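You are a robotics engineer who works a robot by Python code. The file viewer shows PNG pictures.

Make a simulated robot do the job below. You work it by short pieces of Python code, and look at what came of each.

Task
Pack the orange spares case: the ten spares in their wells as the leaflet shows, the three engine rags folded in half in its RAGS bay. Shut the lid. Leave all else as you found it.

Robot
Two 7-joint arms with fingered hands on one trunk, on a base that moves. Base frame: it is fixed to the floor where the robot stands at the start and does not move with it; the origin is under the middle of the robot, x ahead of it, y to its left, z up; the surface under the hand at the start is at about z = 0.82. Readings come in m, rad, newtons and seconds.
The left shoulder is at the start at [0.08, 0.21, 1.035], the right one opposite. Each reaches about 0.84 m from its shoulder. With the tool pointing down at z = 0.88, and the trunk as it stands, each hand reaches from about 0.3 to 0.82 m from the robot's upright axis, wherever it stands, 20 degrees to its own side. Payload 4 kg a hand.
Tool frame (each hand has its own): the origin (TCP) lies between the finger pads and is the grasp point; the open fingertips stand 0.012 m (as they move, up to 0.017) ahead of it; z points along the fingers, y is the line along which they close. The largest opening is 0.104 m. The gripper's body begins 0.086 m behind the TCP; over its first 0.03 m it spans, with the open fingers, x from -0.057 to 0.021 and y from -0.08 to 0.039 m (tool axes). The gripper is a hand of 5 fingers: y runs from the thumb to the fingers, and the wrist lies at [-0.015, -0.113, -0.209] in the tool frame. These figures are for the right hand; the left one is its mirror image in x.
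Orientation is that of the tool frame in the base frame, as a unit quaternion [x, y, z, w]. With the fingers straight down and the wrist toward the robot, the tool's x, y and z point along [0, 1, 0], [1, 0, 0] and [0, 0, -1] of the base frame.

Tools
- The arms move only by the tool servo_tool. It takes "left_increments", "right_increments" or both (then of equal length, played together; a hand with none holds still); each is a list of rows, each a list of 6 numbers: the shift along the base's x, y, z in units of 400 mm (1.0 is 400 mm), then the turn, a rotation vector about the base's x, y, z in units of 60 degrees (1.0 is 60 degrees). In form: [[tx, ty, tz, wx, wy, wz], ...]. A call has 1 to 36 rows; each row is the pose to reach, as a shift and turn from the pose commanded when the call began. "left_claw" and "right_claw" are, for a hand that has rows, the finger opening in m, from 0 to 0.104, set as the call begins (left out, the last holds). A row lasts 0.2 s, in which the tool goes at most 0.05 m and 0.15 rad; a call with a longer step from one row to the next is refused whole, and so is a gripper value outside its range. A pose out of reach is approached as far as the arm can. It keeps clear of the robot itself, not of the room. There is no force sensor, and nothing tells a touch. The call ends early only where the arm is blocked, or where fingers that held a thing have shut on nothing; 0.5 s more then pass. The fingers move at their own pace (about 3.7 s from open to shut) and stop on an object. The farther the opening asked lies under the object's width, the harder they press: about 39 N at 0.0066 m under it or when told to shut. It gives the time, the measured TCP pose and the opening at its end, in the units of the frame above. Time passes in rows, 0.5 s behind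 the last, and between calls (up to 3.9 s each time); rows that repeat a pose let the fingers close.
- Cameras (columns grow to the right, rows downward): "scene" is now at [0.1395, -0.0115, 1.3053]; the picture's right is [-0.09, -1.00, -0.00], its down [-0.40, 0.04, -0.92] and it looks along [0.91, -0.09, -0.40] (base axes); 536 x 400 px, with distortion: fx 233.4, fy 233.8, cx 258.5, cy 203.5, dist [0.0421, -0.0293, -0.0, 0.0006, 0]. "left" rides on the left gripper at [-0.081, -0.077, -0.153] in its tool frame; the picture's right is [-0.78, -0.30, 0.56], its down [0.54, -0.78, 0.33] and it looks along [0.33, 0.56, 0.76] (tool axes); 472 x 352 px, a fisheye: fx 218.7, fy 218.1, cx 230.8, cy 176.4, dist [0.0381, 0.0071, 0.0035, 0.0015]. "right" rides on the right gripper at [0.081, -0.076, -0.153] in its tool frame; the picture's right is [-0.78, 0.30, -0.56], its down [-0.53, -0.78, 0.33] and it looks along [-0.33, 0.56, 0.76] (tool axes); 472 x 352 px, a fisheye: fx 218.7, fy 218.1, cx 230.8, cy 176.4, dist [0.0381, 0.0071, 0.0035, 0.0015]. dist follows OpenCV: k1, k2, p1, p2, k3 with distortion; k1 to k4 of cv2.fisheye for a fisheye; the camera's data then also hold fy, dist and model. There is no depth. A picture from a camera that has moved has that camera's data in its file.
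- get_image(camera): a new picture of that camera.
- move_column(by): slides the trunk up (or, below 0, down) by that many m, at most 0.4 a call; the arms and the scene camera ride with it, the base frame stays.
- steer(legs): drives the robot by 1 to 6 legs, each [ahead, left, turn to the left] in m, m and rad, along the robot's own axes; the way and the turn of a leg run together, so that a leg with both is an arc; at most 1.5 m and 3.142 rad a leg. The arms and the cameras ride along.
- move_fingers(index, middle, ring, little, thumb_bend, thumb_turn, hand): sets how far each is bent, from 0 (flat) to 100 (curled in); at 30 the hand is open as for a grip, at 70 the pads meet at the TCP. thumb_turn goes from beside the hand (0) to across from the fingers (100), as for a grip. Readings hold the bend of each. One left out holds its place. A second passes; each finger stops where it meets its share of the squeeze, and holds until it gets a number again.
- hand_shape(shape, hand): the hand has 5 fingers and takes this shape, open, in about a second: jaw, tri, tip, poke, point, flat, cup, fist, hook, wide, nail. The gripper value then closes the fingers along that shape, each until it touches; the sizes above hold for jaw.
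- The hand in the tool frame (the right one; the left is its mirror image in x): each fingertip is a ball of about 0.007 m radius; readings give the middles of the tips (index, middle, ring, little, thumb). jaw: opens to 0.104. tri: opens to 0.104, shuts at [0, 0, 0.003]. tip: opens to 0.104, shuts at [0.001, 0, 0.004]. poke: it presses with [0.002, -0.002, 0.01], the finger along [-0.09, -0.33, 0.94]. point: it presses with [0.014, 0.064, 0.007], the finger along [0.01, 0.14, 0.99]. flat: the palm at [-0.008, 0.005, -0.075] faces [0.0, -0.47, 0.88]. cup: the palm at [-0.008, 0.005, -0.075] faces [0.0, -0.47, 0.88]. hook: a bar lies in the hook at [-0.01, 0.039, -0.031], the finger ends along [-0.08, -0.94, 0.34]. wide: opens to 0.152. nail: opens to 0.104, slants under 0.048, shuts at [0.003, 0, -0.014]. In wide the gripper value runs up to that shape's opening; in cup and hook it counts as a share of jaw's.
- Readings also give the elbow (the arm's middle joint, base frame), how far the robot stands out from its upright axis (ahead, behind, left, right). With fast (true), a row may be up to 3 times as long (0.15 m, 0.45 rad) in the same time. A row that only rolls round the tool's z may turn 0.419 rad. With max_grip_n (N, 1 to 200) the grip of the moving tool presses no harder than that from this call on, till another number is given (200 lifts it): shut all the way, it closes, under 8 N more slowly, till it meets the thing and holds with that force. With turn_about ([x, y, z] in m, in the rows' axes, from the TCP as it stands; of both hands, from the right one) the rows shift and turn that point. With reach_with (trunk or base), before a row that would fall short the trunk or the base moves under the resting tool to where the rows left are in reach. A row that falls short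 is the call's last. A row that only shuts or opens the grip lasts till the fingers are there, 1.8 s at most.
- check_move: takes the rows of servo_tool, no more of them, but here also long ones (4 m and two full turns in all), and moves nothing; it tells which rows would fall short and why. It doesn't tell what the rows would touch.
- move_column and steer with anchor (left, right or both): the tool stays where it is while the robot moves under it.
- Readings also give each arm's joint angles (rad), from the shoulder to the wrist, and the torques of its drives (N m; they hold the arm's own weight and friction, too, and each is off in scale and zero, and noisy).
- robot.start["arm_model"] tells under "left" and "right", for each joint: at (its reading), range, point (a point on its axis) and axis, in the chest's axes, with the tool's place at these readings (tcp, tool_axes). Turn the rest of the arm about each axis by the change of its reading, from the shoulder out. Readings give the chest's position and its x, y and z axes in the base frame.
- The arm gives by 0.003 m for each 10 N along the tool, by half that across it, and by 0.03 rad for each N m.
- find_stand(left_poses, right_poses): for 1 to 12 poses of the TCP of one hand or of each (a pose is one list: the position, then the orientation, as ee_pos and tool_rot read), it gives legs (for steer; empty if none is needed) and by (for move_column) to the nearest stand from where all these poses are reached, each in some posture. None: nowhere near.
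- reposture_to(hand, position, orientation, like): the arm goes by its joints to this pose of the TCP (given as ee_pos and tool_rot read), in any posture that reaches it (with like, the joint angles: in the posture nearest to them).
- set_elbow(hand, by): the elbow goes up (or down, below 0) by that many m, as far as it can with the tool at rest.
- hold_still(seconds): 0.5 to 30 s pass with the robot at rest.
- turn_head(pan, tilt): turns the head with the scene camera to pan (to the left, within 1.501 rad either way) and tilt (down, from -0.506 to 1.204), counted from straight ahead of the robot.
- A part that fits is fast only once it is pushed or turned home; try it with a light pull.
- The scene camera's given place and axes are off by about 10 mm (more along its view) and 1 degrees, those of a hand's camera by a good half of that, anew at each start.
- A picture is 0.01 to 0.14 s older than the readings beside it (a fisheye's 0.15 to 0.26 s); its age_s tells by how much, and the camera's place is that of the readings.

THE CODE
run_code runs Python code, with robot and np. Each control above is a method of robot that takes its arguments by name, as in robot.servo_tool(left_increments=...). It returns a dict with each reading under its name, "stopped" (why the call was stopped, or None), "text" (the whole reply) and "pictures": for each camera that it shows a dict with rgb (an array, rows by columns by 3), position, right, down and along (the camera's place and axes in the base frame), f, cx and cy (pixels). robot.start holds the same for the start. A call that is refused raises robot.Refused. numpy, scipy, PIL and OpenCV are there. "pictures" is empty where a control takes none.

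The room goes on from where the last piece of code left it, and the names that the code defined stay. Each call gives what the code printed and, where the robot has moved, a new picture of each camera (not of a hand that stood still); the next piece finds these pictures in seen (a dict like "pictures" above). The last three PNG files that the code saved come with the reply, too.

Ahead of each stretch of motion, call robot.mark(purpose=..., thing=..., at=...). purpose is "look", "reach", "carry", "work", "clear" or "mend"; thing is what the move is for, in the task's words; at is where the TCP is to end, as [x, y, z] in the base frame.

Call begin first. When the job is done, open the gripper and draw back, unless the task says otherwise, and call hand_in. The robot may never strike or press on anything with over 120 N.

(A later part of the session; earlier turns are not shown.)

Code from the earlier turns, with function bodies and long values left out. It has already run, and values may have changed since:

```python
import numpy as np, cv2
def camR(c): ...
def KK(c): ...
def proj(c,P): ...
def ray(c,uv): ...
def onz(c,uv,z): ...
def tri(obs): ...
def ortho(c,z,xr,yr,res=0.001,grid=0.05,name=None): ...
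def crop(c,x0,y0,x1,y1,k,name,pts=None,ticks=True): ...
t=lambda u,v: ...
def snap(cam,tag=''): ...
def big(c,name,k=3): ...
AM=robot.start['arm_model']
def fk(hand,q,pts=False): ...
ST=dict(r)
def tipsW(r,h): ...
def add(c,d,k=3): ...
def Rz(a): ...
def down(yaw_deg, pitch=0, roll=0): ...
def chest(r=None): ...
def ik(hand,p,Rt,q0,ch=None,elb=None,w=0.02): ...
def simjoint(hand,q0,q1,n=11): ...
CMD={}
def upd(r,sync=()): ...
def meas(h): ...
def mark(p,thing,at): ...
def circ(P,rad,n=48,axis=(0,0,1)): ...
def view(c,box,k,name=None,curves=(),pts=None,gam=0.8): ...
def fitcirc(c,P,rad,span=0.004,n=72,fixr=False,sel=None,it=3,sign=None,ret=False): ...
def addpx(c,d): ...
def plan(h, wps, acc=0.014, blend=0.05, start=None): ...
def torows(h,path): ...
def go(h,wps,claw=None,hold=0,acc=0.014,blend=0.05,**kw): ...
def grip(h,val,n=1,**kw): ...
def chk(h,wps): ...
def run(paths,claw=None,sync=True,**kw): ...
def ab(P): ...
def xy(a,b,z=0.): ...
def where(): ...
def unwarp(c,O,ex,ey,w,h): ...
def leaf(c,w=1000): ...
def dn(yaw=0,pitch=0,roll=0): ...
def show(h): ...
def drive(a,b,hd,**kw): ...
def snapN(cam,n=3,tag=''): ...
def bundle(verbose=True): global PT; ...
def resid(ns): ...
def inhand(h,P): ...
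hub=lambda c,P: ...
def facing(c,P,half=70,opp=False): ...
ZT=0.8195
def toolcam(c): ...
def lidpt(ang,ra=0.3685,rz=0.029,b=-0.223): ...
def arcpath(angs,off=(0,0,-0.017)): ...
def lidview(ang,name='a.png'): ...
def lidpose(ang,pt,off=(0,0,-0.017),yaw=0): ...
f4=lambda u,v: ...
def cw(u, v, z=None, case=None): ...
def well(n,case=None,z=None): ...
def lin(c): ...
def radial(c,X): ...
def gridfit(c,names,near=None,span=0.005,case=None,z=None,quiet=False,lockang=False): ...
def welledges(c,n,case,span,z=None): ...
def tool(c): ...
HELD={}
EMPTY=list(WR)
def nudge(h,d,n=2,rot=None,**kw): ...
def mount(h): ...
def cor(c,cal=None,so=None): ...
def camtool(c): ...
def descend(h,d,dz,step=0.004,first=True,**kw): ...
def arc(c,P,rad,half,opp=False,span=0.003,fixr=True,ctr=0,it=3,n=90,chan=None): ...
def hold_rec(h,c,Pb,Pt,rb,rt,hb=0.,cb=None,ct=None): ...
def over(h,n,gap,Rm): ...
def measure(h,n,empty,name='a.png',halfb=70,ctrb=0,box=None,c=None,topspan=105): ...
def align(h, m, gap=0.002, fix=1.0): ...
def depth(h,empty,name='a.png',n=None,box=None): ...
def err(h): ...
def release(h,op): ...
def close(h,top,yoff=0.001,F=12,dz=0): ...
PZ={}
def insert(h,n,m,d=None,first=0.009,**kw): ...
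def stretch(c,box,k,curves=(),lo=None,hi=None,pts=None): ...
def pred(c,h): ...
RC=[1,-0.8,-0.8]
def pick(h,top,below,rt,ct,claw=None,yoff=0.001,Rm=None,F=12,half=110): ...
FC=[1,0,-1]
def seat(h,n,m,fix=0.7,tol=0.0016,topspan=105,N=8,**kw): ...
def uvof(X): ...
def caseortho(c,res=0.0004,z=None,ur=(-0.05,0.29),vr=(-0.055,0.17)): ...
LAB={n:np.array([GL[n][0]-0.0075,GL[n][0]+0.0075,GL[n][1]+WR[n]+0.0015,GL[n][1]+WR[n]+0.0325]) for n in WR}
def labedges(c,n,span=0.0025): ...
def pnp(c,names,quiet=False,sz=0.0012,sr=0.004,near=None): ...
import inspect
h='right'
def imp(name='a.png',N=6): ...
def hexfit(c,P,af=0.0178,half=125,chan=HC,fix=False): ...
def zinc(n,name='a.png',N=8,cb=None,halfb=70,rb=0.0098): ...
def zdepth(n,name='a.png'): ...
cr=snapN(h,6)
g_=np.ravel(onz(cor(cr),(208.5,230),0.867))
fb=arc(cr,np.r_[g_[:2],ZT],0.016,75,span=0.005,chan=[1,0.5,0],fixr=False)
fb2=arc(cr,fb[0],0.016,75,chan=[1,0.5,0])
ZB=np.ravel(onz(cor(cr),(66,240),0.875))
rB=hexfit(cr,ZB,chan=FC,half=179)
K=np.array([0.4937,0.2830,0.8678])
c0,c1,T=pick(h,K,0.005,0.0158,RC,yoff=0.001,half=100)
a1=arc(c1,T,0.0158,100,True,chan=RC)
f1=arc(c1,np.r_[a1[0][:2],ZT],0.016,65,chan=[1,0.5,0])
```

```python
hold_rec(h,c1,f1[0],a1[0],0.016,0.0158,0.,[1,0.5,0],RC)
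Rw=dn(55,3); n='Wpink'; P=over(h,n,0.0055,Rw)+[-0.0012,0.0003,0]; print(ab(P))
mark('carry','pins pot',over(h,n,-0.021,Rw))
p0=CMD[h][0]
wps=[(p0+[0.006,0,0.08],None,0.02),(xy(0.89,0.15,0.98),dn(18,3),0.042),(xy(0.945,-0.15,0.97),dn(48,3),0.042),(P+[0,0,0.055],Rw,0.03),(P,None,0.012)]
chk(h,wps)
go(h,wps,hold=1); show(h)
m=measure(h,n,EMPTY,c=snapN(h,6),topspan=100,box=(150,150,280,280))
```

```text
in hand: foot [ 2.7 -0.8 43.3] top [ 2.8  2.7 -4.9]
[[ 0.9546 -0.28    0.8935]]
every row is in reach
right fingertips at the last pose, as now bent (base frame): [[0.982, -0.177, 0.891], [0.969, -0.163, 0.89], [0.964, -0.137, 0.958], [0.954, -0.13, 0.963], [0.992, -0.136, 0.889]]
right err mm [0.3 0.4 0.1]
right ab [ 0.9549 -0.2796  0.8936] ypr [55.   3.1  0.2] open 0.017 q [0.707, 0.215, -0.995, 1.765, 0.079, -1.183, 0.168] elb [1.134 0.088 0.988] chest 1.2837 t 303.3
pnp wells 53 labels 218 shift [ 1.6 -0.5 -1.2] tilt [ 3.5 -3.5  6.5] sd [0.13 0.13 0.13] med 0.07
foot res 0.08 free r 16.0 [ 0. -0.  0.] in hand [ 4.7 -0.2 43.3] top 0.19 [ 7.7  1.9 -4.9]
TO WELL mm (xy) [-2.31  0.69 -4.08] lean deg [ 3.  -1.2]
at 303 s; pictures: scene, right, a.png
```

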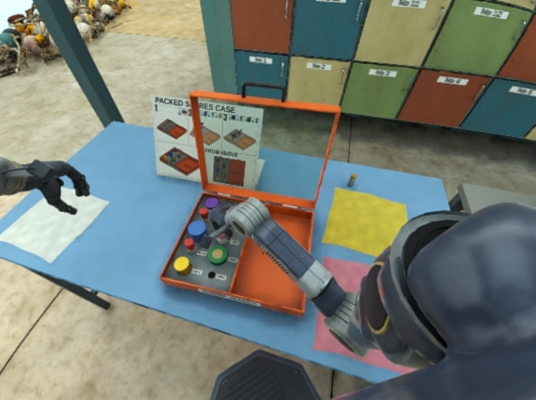

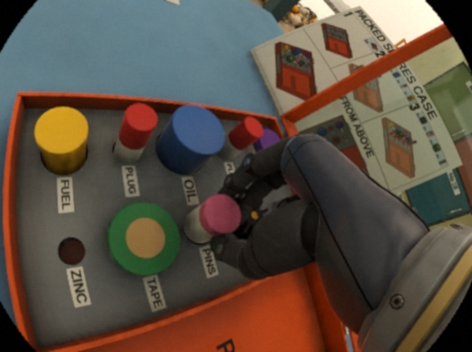

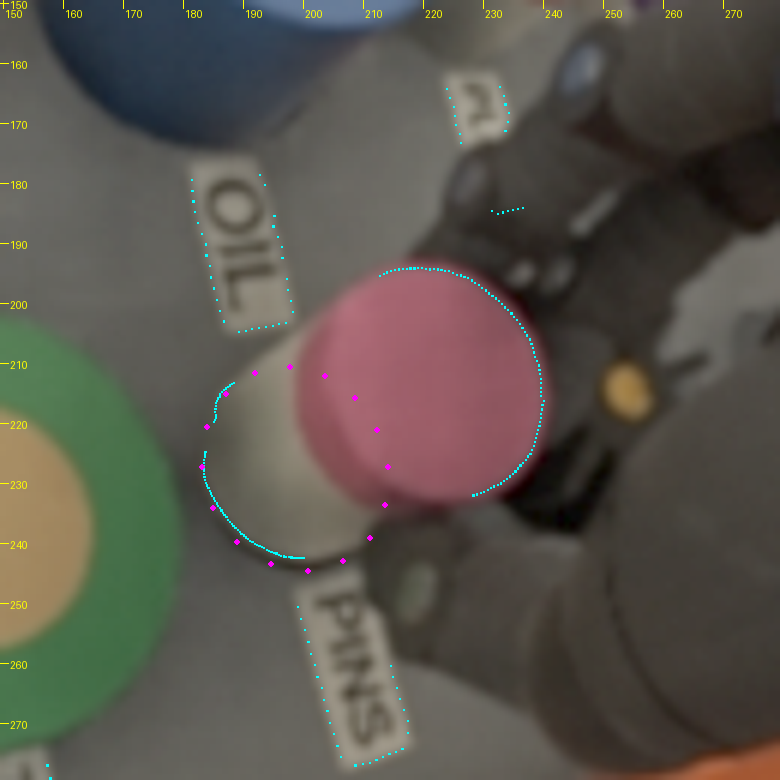

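```python
print(ST['right_fingertips'])
ok,m=seat(h,n,m,0.85,topspan=100,box=(150,150,280,280)); print(ok)
```

```text
[[0.0101, 0.0189, 0.0039], [-0.0091, 0.0097, 0.0026], [-0.0252, -0.0037, -0.0659], [-0.0367, -0.0053, -0.0707], [0.0005, -0.0201, 0.003]]
right err mm [-0.3 -0.1  0.3]
pnp wells 53 labels 222 shift [ 1.1 -0.5 -1.1] tilt [-0.4 -2.3  7.9] sd [0.12 0.12 0.13] med 0.06
foot res 0.1 free r 15.7 [0.3 0.1 0. ] in hand [ 4.5 -0.1 43.3] top 0.12 [ 8.1  1.7 -4.9]
TO WELL mm (xy) [ 1.06  0.02 -2.38] lean deg [ 1.4 -0.2]
err [-0.1 -0.2  0.1]
pnp wells 53 labels 212 shift [ 1.8  0.1 -0.8] tilt [ 2.  -2.4  7.9] sd [0.1  0.1  0.12] med 0.06
foot z rel foam mm -6.3
top in hand [ 8.1  1.6 -4.9] was [ 7.7  1.9 -4.9] top to well [ 1.9  0.1 42. ]
err [-0.4 -0.2  2.5]
pnp wells 53 labels 210 shift [ 1.2  0.2 -1.4] tilt [4.9 0.8 6.5] sd [0.06 0.09 0.12] med 0.07
foot z rel foam mm -21.9
top in hand [ 7.   2.2 -4.9] was [ 7.7  1.9 -4.9] top to well [-0.2  0.1 26.5]
right ab [ 0.9513 -0.2779  0.8677] ypr [54.8  2.8  2.8] open 0.0179 q [0.742, 0.173, -0.972, 1.693, 0.127, -1.091, 0.103] elb [1.147 0.089 0.986] chest 1.2838 t 306.8
True
at 307 s; pictures: scene, right, b.png, a.png
```

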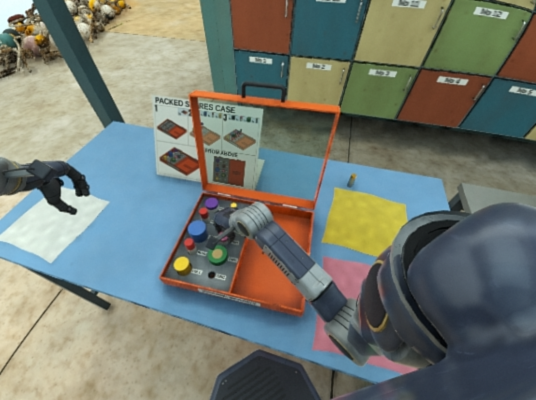

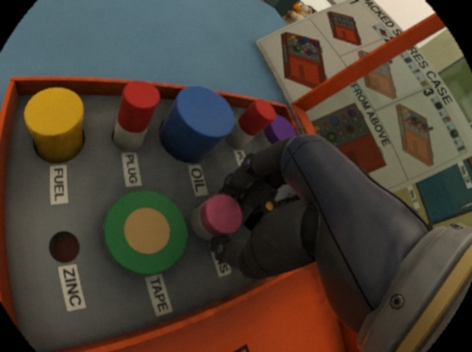

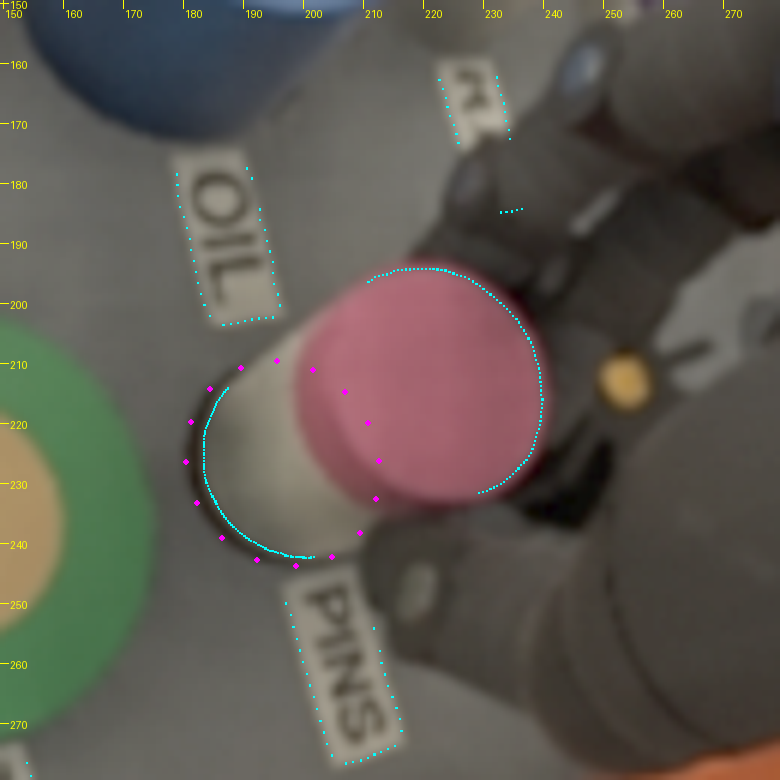

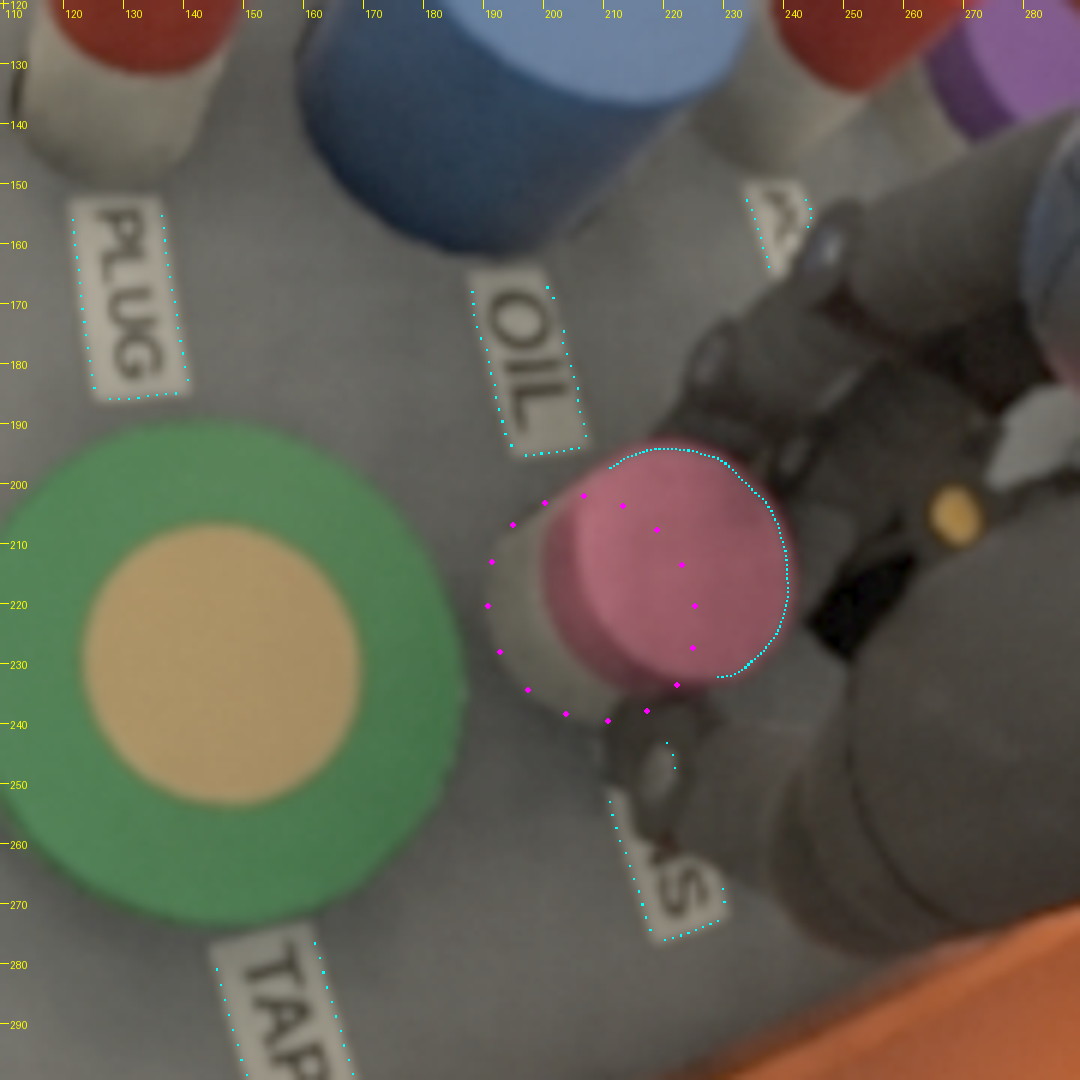

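```python
EMPTY.remove('Wpink')
mark('clear','pins pot',CMD[h][0]+[0,0,0.08])
p,Rm=CMD[h]; run({h:[(p+[0,0,0.002],Rm)]*5},{h:0.044},sync=False); show(h)
p0=CMD[h][0]; Z0=rB[0].copy()
mark('reach','zinc anode',Z0-[0,0,0.002])
wps=[(p0+[0,0,0.08],None,0.02),(xy(0.945,-0.10,0.975),dn(42),0.042),(xy(0.87,0.16,0.985),dn(20),0.042),(xy(0.66,0.155,0.97),dn(10),0.042),(Z0+[0,0,0.06],dn(8),0.03),(Z0+[0,0,0.03],None,0.02)]
chk(h,wps)
go(h,wps,hold=1); show(h)
cr=snapN(h,6); cs=snapN('scene',4); cr['arcs']=[]
r_=hexfit(cr,Z0,chan=FC); print(r_,ab(r_[0]))
view(cs,(150,170,330,320),6,'s.png'); view(cr,(165,180,245,260),11,'b.png',cr['arcs'],[r_[0]])
```

```text
right ab [ 0.9526 -0.2782  0.8672] ypr [54.8  2.7  2.8] open 0.0451 q [0.742, 0.171, -0.972, 1.695, 0.127, -1.094, 0.101] elb [1.147 0.089 0.986] chest 1.2837 t 308.3
every row is in reach
right fingertips at the last pose, as now bent (base frame): [[0.532, 0.159, 0.901], [0.526, 0.176, 0.902], [0.556, 0.201, 0.962], [0.554, 0.213, 0.968], [0.586, 0.183, 0.902]]
right err mm [-0.3 -0.2  0.1]
right ab [0.5745 0.103  0.9051] ypr [ 7.6 -0.2  0. ] open 0.0442 q [1.054, 0.848, -0.354, 0.841, 0.363, -1.016, -0.164] elb [0.985 0.138 1.072] chest 1.2842 t 314.7
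(array([0.5556, 0.1757, 0.875 ]), np.float64(7.5), np.float64(19.8), 0.1) [[0.5735 0.1034 0.875 ]]
at 315 s; pictures: scene, right, s.png, b.png
```

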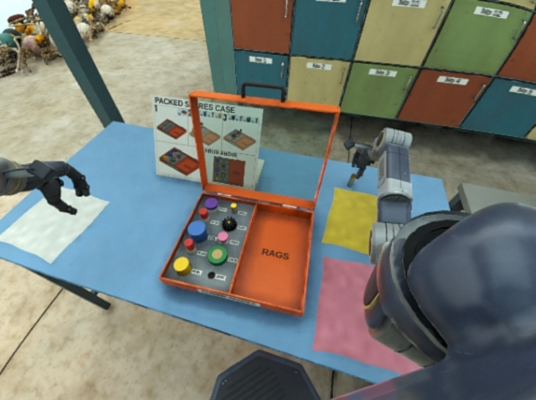

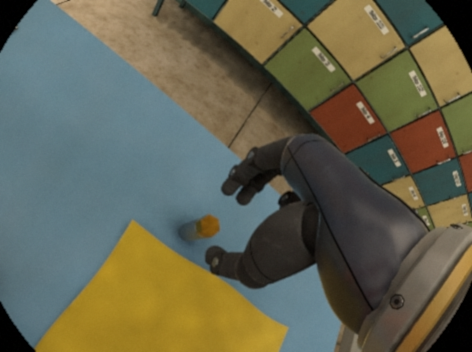

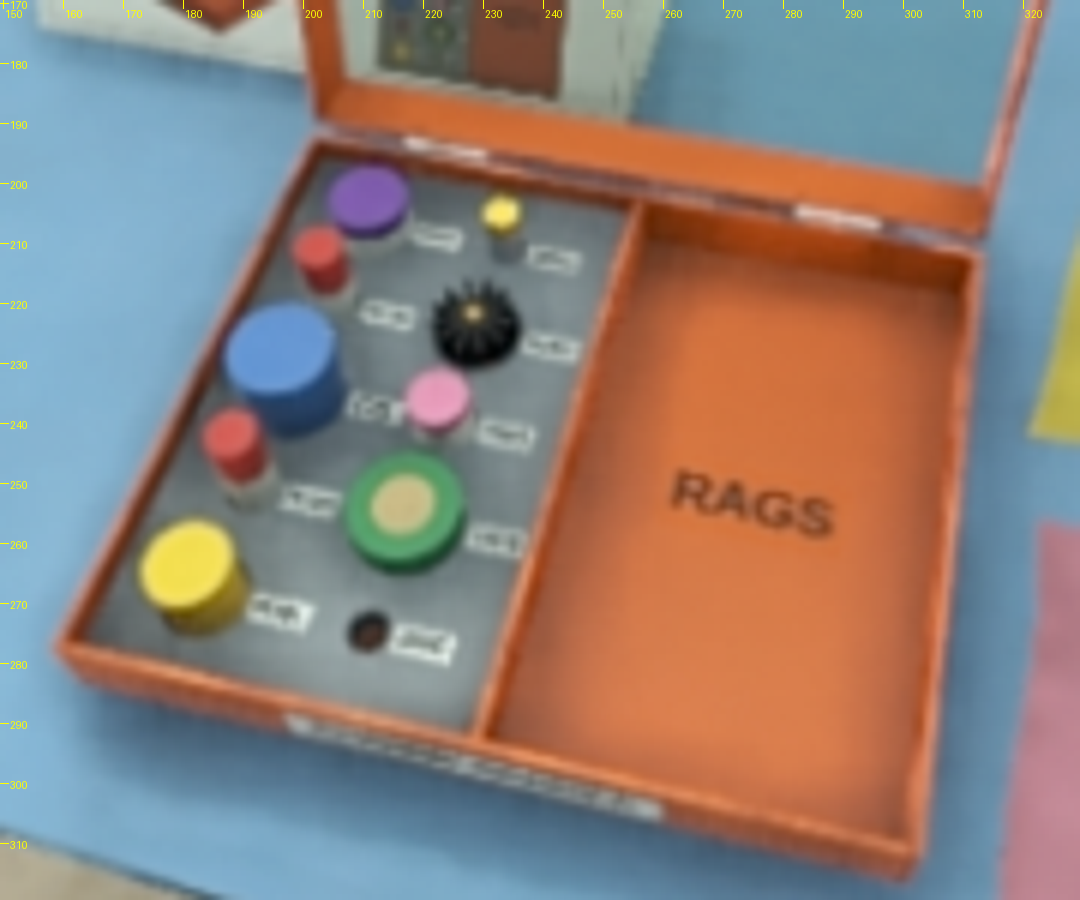

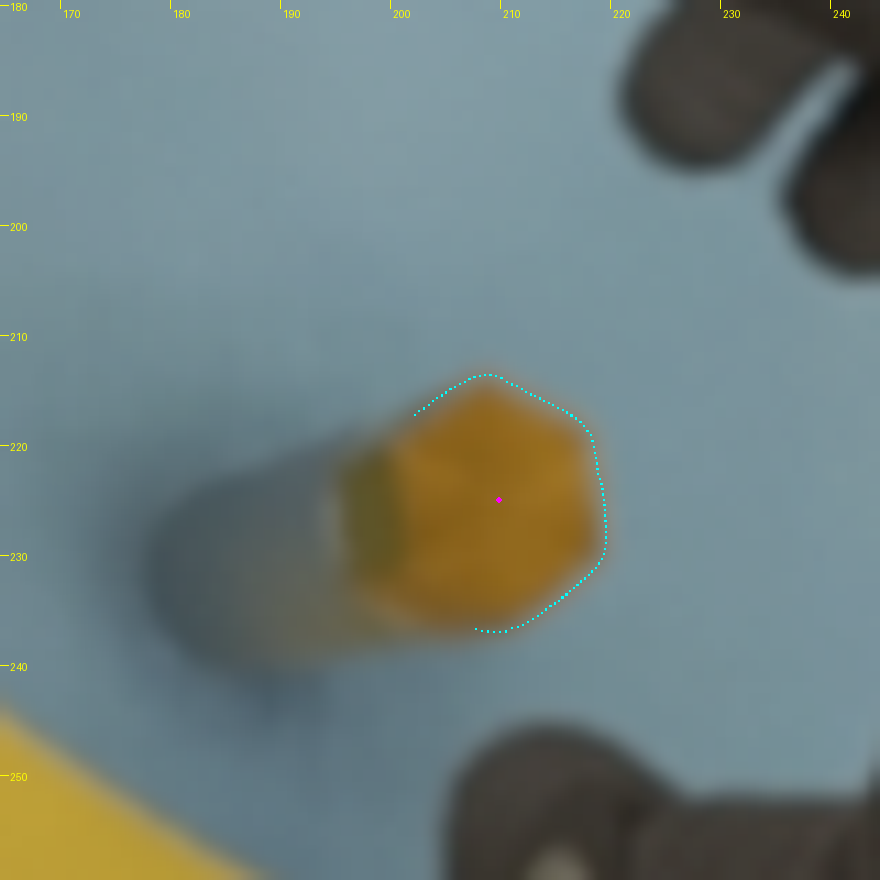

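```python
Rm=CMD[h][1]; g=r_[0]-Rm.apply([0,0.001,0])+[0,0,-0.002]
mark('reach','zinc anode',g)
go(h,[(g+[0,0,0.015],None,0.015),(g,None,0.008)],blend=0.01,hold=1,claw=0.034)
c0=snapN(h,6); c0['arcs']=[]; r0=hexfit(c0,r_[0],chan=FC); print(r0,(inhand(h,r0[0])*1000).round(1))
p,Rm=CMD[h]; o=Rm.inv().apply(r0[0]-p); d=Rm.apply([o[0]+0.0005,o[1]-0.001,0]); d[2]=0
run({h:[(p+d,Rm)]*5},{h:0.012},max_grip_n=12); show(h); print(ST['right_fingertips']); PZ[h]=CMD[h][0][2]
c1=snapN(h,6); c1['arcs']=[]; r1=hexfit(c1,r0[0],chan=FC); print(r1,(inhand(h,r1[0])*1000).round(1))
f1=arc(c1,np.r_[r1[0][:2],ZT],0.0100,55,ctr=0,chan=[-1,-1,-1]); print(f1,(inhand(h,f1[0])*1000).round(1))
view(c1,(170,170,270,270),9,'a.png',c1['arcs'],[r1[0]],gam=0.6)
```

```text
right err mm [ 0.8  0.7 -0.4]
(array([0.5551, 0.1767, 0.875 ]), np.float64(5.4), np.float64(20.02), 0.18) [-0.6  2.2 -2.4]
right err mm [ 0.  -0.1 -0.2]
right ab [0.5742 0.104  0.8724] ypr [ 7.6 -0.2  0. ] open 0.016 q [1.042, 0.833, -0.347, 0.754, 0.372, -0.92, -0.194] elb [0.987 0.134 1.069] chest 1.2842 t 317.4
[[0.0091, 0.015, 0.0044], [-0.0098, 0.0087, 0.0005], [-0.0246, -0.0068, -0.0597], [-0.0366, -0.0083, -0.0653], [0.0002, -0.0134, 0.0017]]
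(array([0.5503, 0.1751, 0.875 ]), np.float64(18.0), np.float64(18.96), 0.15) [-0.2  6.1 -2.6]
(array([0.556 , 0.176 , 0.8195]), 10.0, 0.19) [ 0.3  0.5 52.9]
at 317 s; pictures: scene, right, a.png
```

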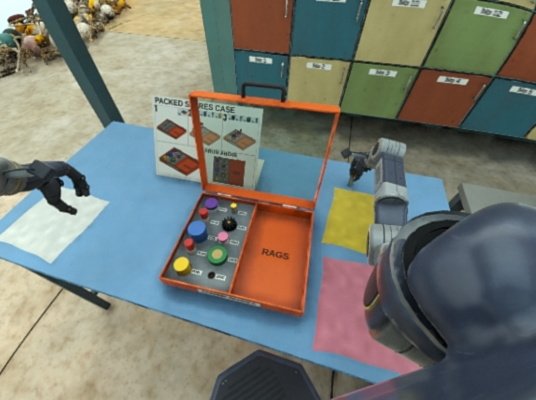

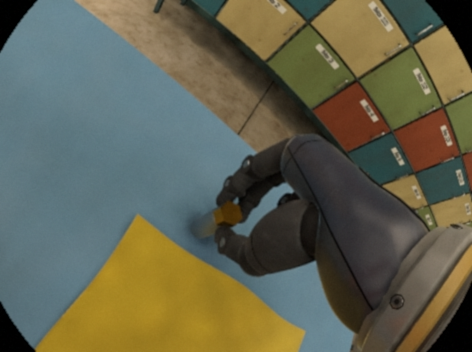

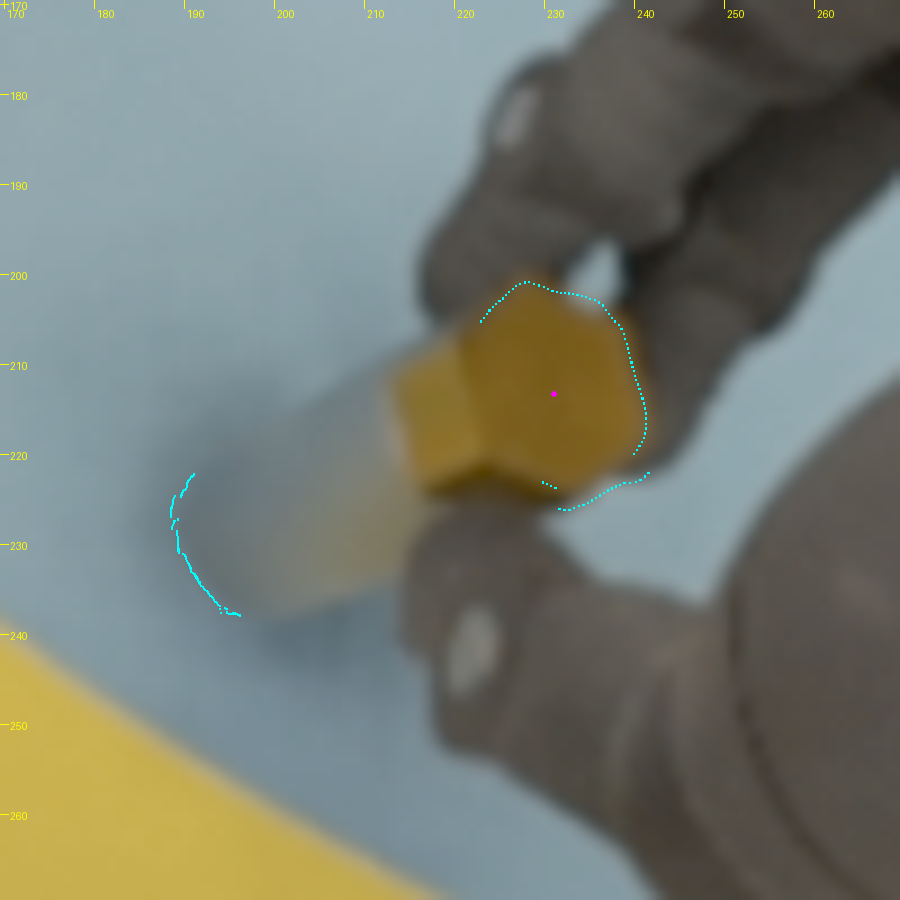

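```python
hold_rec(h,c1,f1[0],r1[0],0.010,0.0095,0.,None,FC)
n='Wzinc2'; Rw=dn(55,3); P=over(h,n,0.007,Rw)+[-0.0012,0.0003,0]; print(ab(P))
mark('carry','zinc anode',over(h,n,-0.021,Rw))
p0=CMD[h][0]
wps=[(p0+[0.0,0.003,0.07],None,0.018),(xy(0.68,0.16,0.97),dn(10,1),0.035),(xy(0.89,0.16,0.985),dn(22,2),0.042),(xy(1.04,-0.14,0.975),dn(48,3),0.042),(P+[0,0,0.05],Rw,0.03),(P,None,0.012)]
chk(h,wps)
pl=plan(h,wps); run({h:[CMD[h]]+pl+[pl[-1]]},{h:0.008}); show(h); print(ST['right_fingertips'])
m=zinc(n,cb=[1,1,1])
```

```text
in hand: foot [ 0.8  0.7 52.6] top [ 0.2  6.2 -2.9]
[[ 1.075  -0.2723  0.9042]]
every row is in reach
right fingertips at the last pose, as now bent (base frame): [[1.102, -0.151, 0.901], [1.088, -0.137, 0.904], [1.083, -0.113, 0.964], [1.074, -0.106, 0.97], [1.106, -0.122, 0.902]]
right err mm [-0.2 -0.3  0.5]
right ab [ 1.0747 -0.2725  0.9047] ypr [55.2  2.9  0. ] open 0.0118 q [1.274, -0.831, -1.21, 1.972, -0.44, -0.963, -0.513] elb [ 1.397 -0.014  1.087] chest 1.2841 t 324.8
[[0.0083, 0.0152, 0.0044], [-0.0092, 0.0081, 0.0011], [-0.0244, -0.0043, -0.0645], [-0.0378, -0.0063, -0.0712], [0.0002, -0.0134, 0.0017]]
pnp wells 0 labels 56 shift [-2.1 -1.8 -3.1] tilt [  0.4   1.6 -62.2] sd [0.58 0.3  1.02] med 0.36
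foot res 0.19 in hand [-0.9  0.5 52.6] top (np.float64(-6.8), np.float64(17.88), 0.1) [ 0.8  5.6 -3. ]
TO WELL mm [ 5.44  0.26 -4.  ] lean deg [ 0.4 -2.9] top to well [  5.1   3.1 -59.7]
at 325 s; pictures: scene, right, a.png
```

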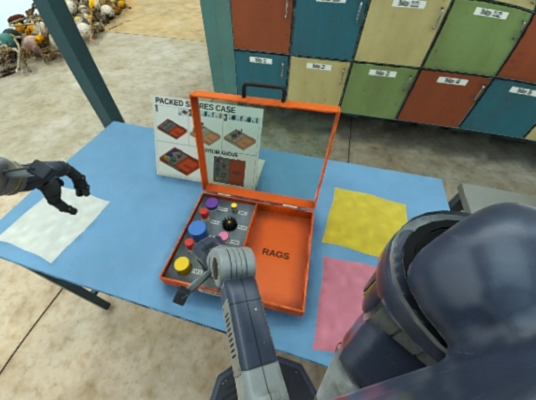

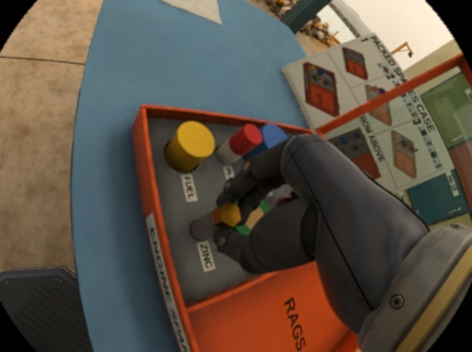

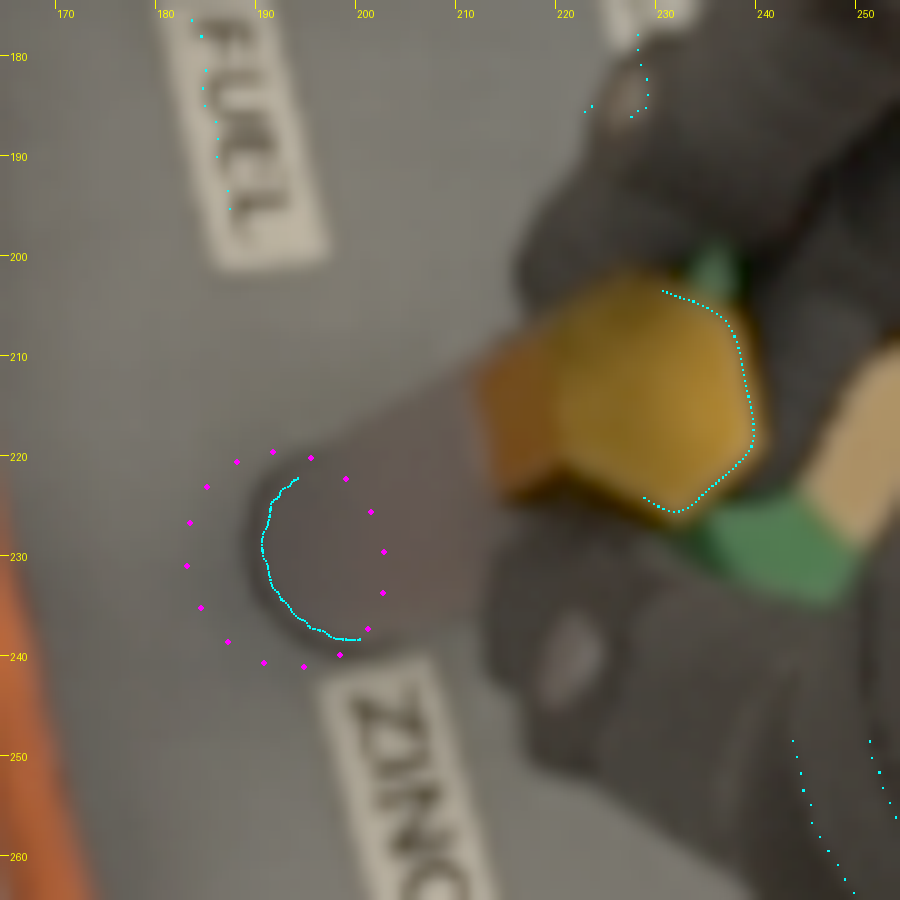

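```python
print(LAB)
c=snapN(h,8); c['arcs']=[]; p,Rm=camtool(c)
w=arc(c,well(n)+[-0.004,0,0],0.0111,85,span=0.002,chan=[-1,-1,-1]); print(w,(well(n)-w[0])*1000)
b=arc(c,p+Rm.apply(m['bt']),0.0098,70,chan=[1,1,1],span=0.002); print(b,(w[0]-b[0])*1000)
Ls=[np.array([cw(LAB[k][i],LAB[k][j]) for i in (0,1) for j in (2,3)]) for k in ('Wyellow','Wzinc2','Wplug2')]
view(c,(150,150,270,280),8,'a.png',c['arcs'],np.vstack(Ls+[circ(well(n),0.0111,12)]),gam=0.6)
```

```text
{'Wpurple': array([-0.0066,  0.0065,  0.026 ,  0.056 ]), 'Wplug1': array([0.0524, 0.0655, 0.0161, 0.0461]), 'Wblue': array([0.1114, 0.1245, 0.031 , 0.061 ]), 'Wplug2': array([0.1704, 0.1835, 0.0161, 0.0461]), 'Wyellow': array([0.2294, 0.2425, 0.0241, 0.0541]), 'Wzinc1': array([-0.0066,  0.0065,  0.0981,  0.1281]), 'Wblack': array([0.0524, 0.0655, 0.113 , 0.143 ]), 'Wpink': array([0.1114, 0.1245, 0.104 , 0.134 ]), 'Wgreen': array([0.1704, 0.1835, 0.117 , 0.147 ]), 'Wzinc2': array([0.2294, 0.2425, 0.0981, 0.1281])}
(array([ 1.0966, -0.1358,  0.8447]), 11.1, 0.15) [ 4.6522 -0.7338  0.    ]
(array([ 1.0982, -0.1352,  0.8518]), 9.8, 0.13) [-1.5674 -0.623  -7.1129]
at 325 s; pictures: a.png
```

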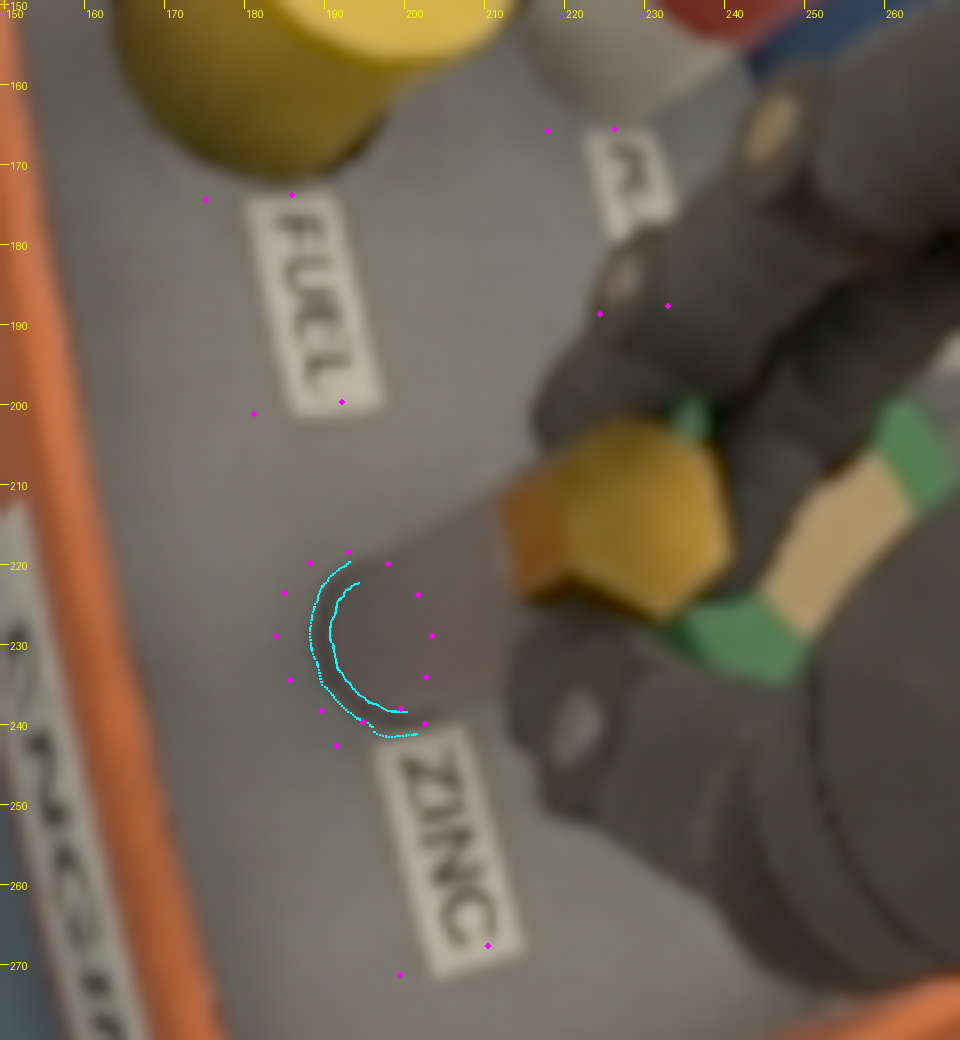

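```python
src=inspect.getsource(pnp)
src=src.replace("c['fixpose']=(p1,M1); x=np.zeros(7)","x=np.zeros(7); x[:3]=SH0; c['fixpose']=(p1+x[:3],M1)").replace("x[:2]/0.01","(x[:2]-SH0[:2])/0.01").replace("(0.005,0.0035,0.003,0.003)","(0.0035,0.003,0.003,0.003)")
SH0=np.array([0.0055,-0.0007,0.]); pnp_old=pnp; exec(src)
m=zinc(n,cb=[1,1,1])
```

```text
pnp wells 0 labels 118 shift [ 4.9 -1.2 -2.6] tilt [ 7.6 11.9  9. ] sd [0.2  0.28 0.44] med 0.19
foot res 0.14 in hand [-0.9  0.6 52.6] top (np.float64(-2.7), np.float64(17.89), 0.11) [ 0.8  5.6 -3. ]
TO WELL mm [-1.16 -0.5  -4.48] lean deg [ 1.2 -3.3] top to well [ -2.3   2.7 -60.2]
at 325 s; pictures: a.png
```

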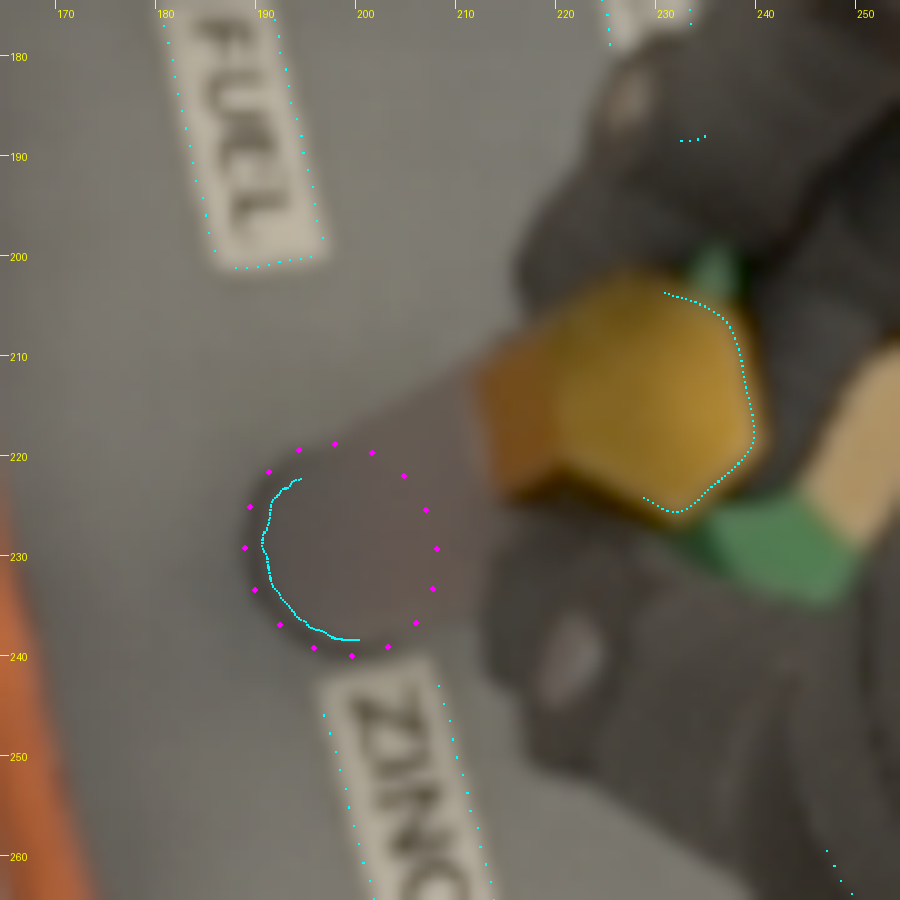

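```python
align(h,m,0.002,0.85); show(h)
m=zinc(n,cb=[1,1,1])
```

```text
right err mm [-0.5 -0.1  0.3]
right ab [ 1.0724 -0.2703  0.9024] ypr [55.1  5.2  2.5] open 0.0118 q [1.236, -0.792, -1.15, 1.988, -0.318, -0.944, -0.536] elb [ 1.394 -0.004  1.079] chest 1.2841 t 325.7
pnp wells 0 labels 99 shift [ 3.2 -0.3 -2.9] tilt [ 1.5 -2.3 14.9] sd [0.25 0.22 0.41] med 0.14
foot res 0.09 in hand [-0.5  0.3 52.6] top (np.float64(-3.2), np.float64(18.33), 0.09) [ 1.2  5.6 -3. ]
TO WELL mm [ 0.63 -0.2  -2.09] lean deg [-0.8 -0. ] top to well [  1.5  -0.1 -57.9]
at 326 s; pictures: scene, a.png
```

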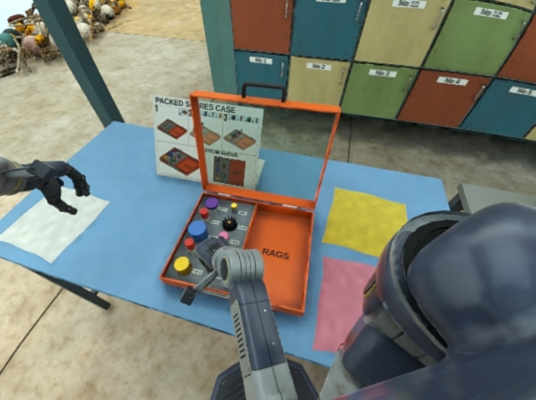

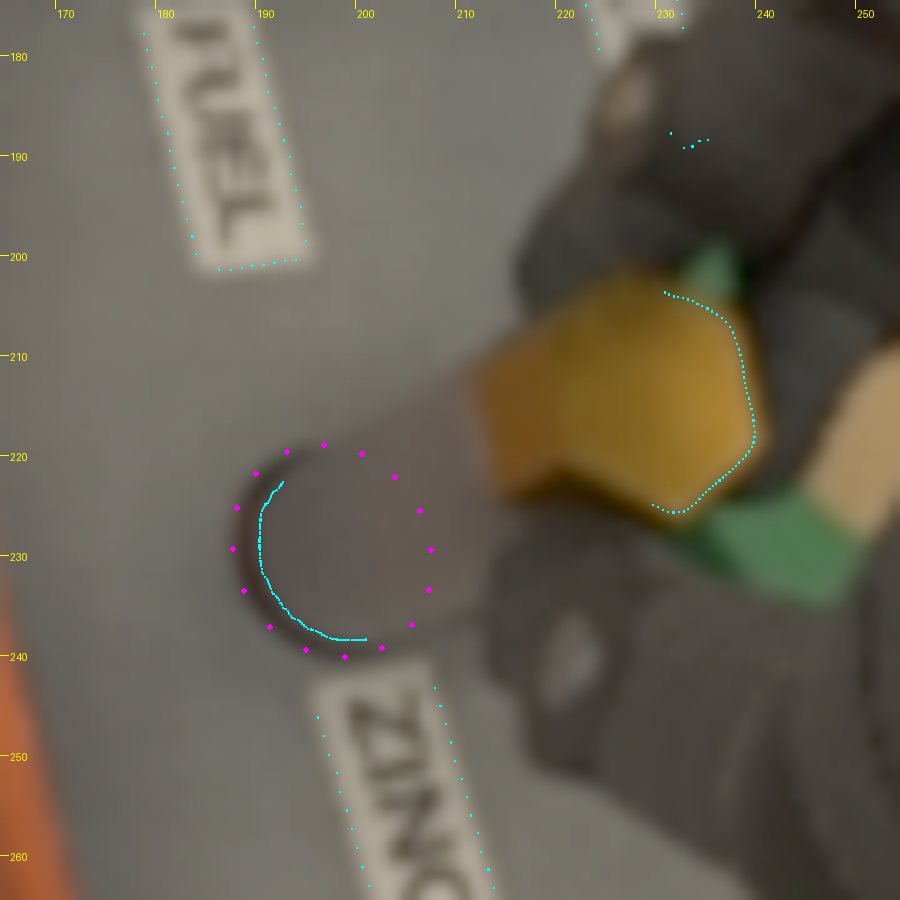

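```python
HELD[h]['b']=m['hb'];HELD[h]['t']=m['ht']; SH0=np.array([0.0036,-0.0004,-0.001])
descend(h,m['d']*0.8,-0.009,0.003,sync=False); e=err(h); print(e); z,sl=zdepth(n)
if e[2]<1.4 and z<-0.004 and sl<0.002:
    descend(h,[0,0],-(0.022+z),0.004,first=False,sync=False); print(err(h)); zdepth(n,'b.png')
show(h)
```

```text
[ 0.3964 -0.5436 -0.2   ]
pnp wells 0 labels 99 shift [ 3.2  0.5 -0.8] tilt [-0.8 -0.5 13.8] sd [0.23 0.19 0.4 ] med 0.15
foot z -4.9 slip [-0.2 -0.5 -0. ] top to well [-0.6  0.8 50.9]
[ 0.4964 -0.5436  1.4672]
pnp wells 0 labels 87 shift [ 2.9  0.2 -1.4] tilt [ 1.6 -1.6 14.4] sd [0.2  0.16 0.38] med 0.1
foot z -21.0 slip [-0.2 -0.6 -0.1] top to well [-0.7  0.6 34.8]
right ab [ 1.0733 -0.2711  0.8778] ypr [55.1  5.3  2.4] open 0.0115 q [1.227, -0.792, -1.084, 1.923, -0.267, -0.859, -0.578] elb [ 1.395 -0.003  1.081] chest 1.2848 t 328.0
at 328 s; pictures: scene, right, a.png, b.png
```

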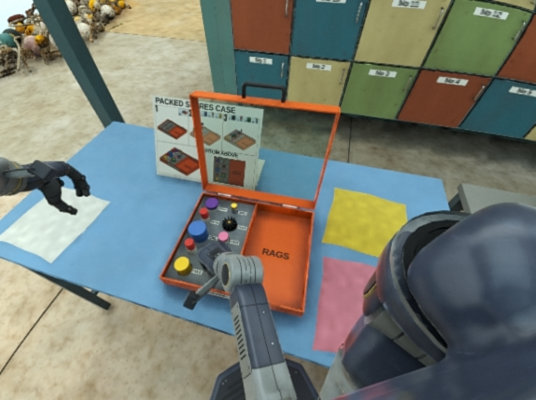

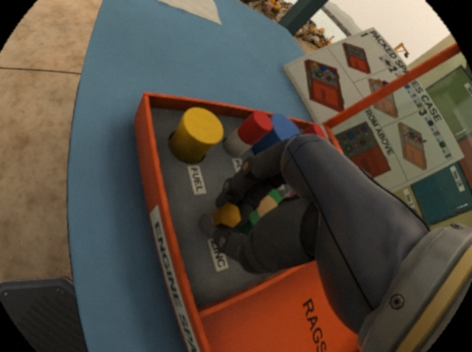

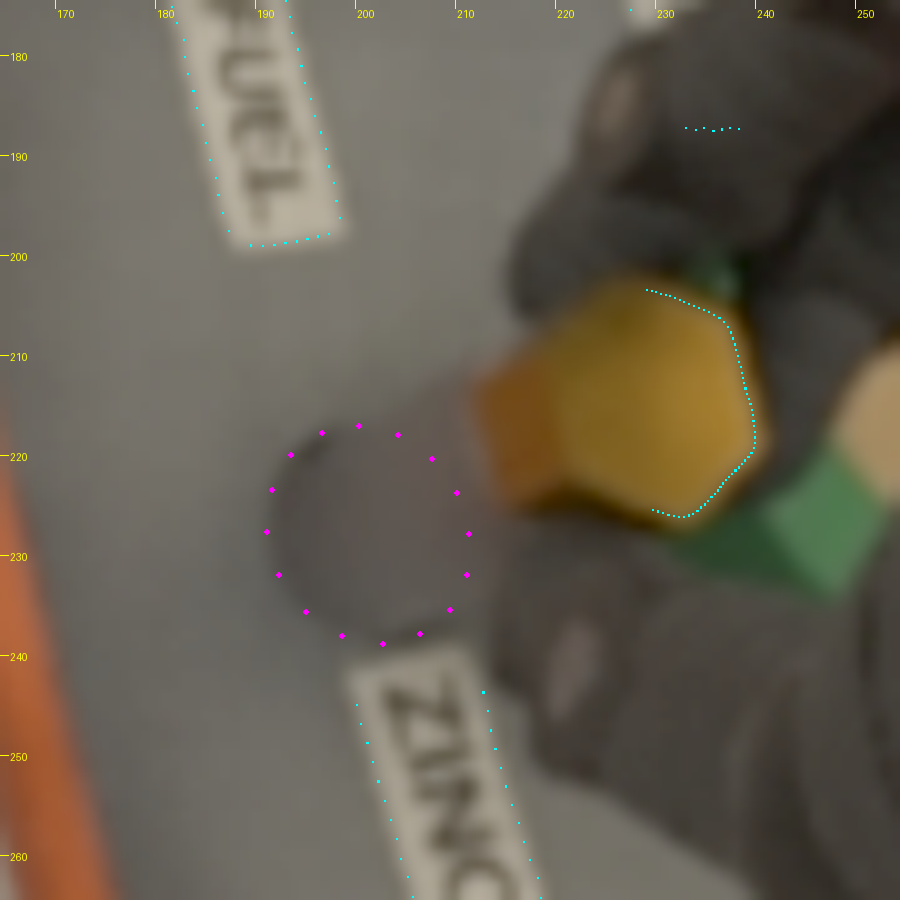

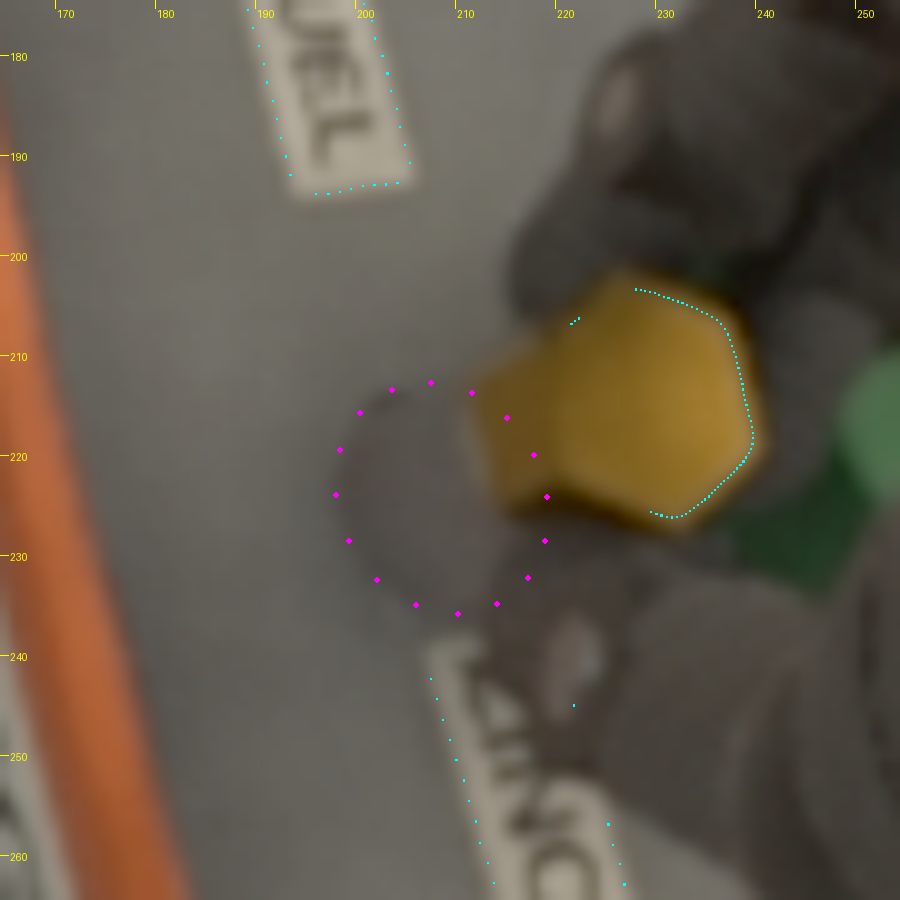

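```python
EMPTY.remove('Wzinc2')
mark('clear','zinc anode',CMD[h][0]+[0,0,0.11])
p,Rm=CMD[h]; run({h:[(p+[0,0,0.001],Rm)]*5},{h:0.036},sync=False); show(h)
p0=CMD[h][0]
go(h,[(p0+[0,0,0.05],None,0.02),(xy(1.03,-0.22,0.99),dn(65),0.03)],hold=1,claw=0.06); show(h)
cr=snapN(h,6); cs=snapN('scene',4)
view(cr,(40,60,300,320),4,'b.png',gam=0.6); print(ST['text'])
print(AM['right']['range'])
```

```text
right ab [ 1.073  -0.2704  0.8769] ypr [55.1  5.2  2.3] open 0.0365 q [1.227, -0.789, -1.082, 1.923, -0.265, -0.862, -0.578] elb [ 1.394 -0.003  1.08 ] chest 1.2847 t 329.4
right err mm [ 0.9  0.3 -0.2]
right ab [ 1.031  -0.2198  0.9898] ypr [64.9  0.1 -0.2] open 0.0582 q [1.67, -0.754, -1.522, 2.206, -0.335, -1.567, -0.834] elb [ 1.334 -0.072  1.066] chest 1.2837 t 331.4
time_s: 6.3
left_ee_pos: [0.5698, 0.1604, 1.3655]
left_tool_rot: [0.706, 0.708, 0.0, -0.001]
left_opening: 0.1037
left_shape: jaw
left_bend: [30.0, 30.0, 30.0, 30.0, 30.0, 97.0]
left_fingertips: [[-0.0061, 0.058, 0.0031], [0.0106, 0.0589, 0.0046], [0.0278, 0.06, -0.0001], [0.043, 0.0568, -0.0193], [-0.0002, -0.0593, 0.0023]]
left_joint angles: [-0.599, 1.838, 0.756, 1.196, -1.133, -1.871, -0.464]
left_joint torques: [-0.29, 13.54, -2.78, -1.39, 0.56, 0.84, -0.22]
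left_elbow: [0.314, 0.033, 1.351]
right_ee_pos: [0.4887, -0.2801, 1.294]
right_tool_rot: [0.705, 0.71, 0.0, 0.0]
right_opening: 0.1037
right_shape: jaw
right_bend: [30.0, 30.0, 30.0, 30.0, 30.0, 97.0]
right_fingertips: [[0.006, 0.0575, 0.0031], [-0.0102, 0.0585, 0.0041], [-0.0284, 0.0596, -0.0001], [-0.0432, 0.0566, -0.0191], [-0.0004, -0.0581, 0.0027]]
right_joint angles: [1.037, 1.726, -0.85, 1.667, 1.405, -1.747, 0.585]
right_joint torques: [-0.11, 8.06, 3.14, -0.79, -0.48, 0.49, -0.08]
right_elbow: [0.219, -0.475, 1.319]
trunk travel left (down, up): [-0.66, 0.18]
robot x, y, heading: [-0.0001, 0.0003, -0.004]
stands out: [0.65, 0.27, 0.3, 0.55]
chest position: [0.0036, -0.0015, 1.2855]
chest axes: [[1.0, 0.0001, -0.0028], [-0.0001, 1.0, 0.0012], [0.0028, -0.0012, 1.0]]
head pan, tilt: [-0.002, 1.199]
[[-1.8675, 1.8675], [-1.15192, 2.16421], [-2.56563, 2.56563], [0.03491, 2.56563], [-2.86234, 2.86234], [-2.00713, 2.00713], [-3.00197, 3.00197]]
at 331 s; pictures: scene, right, b.png
```

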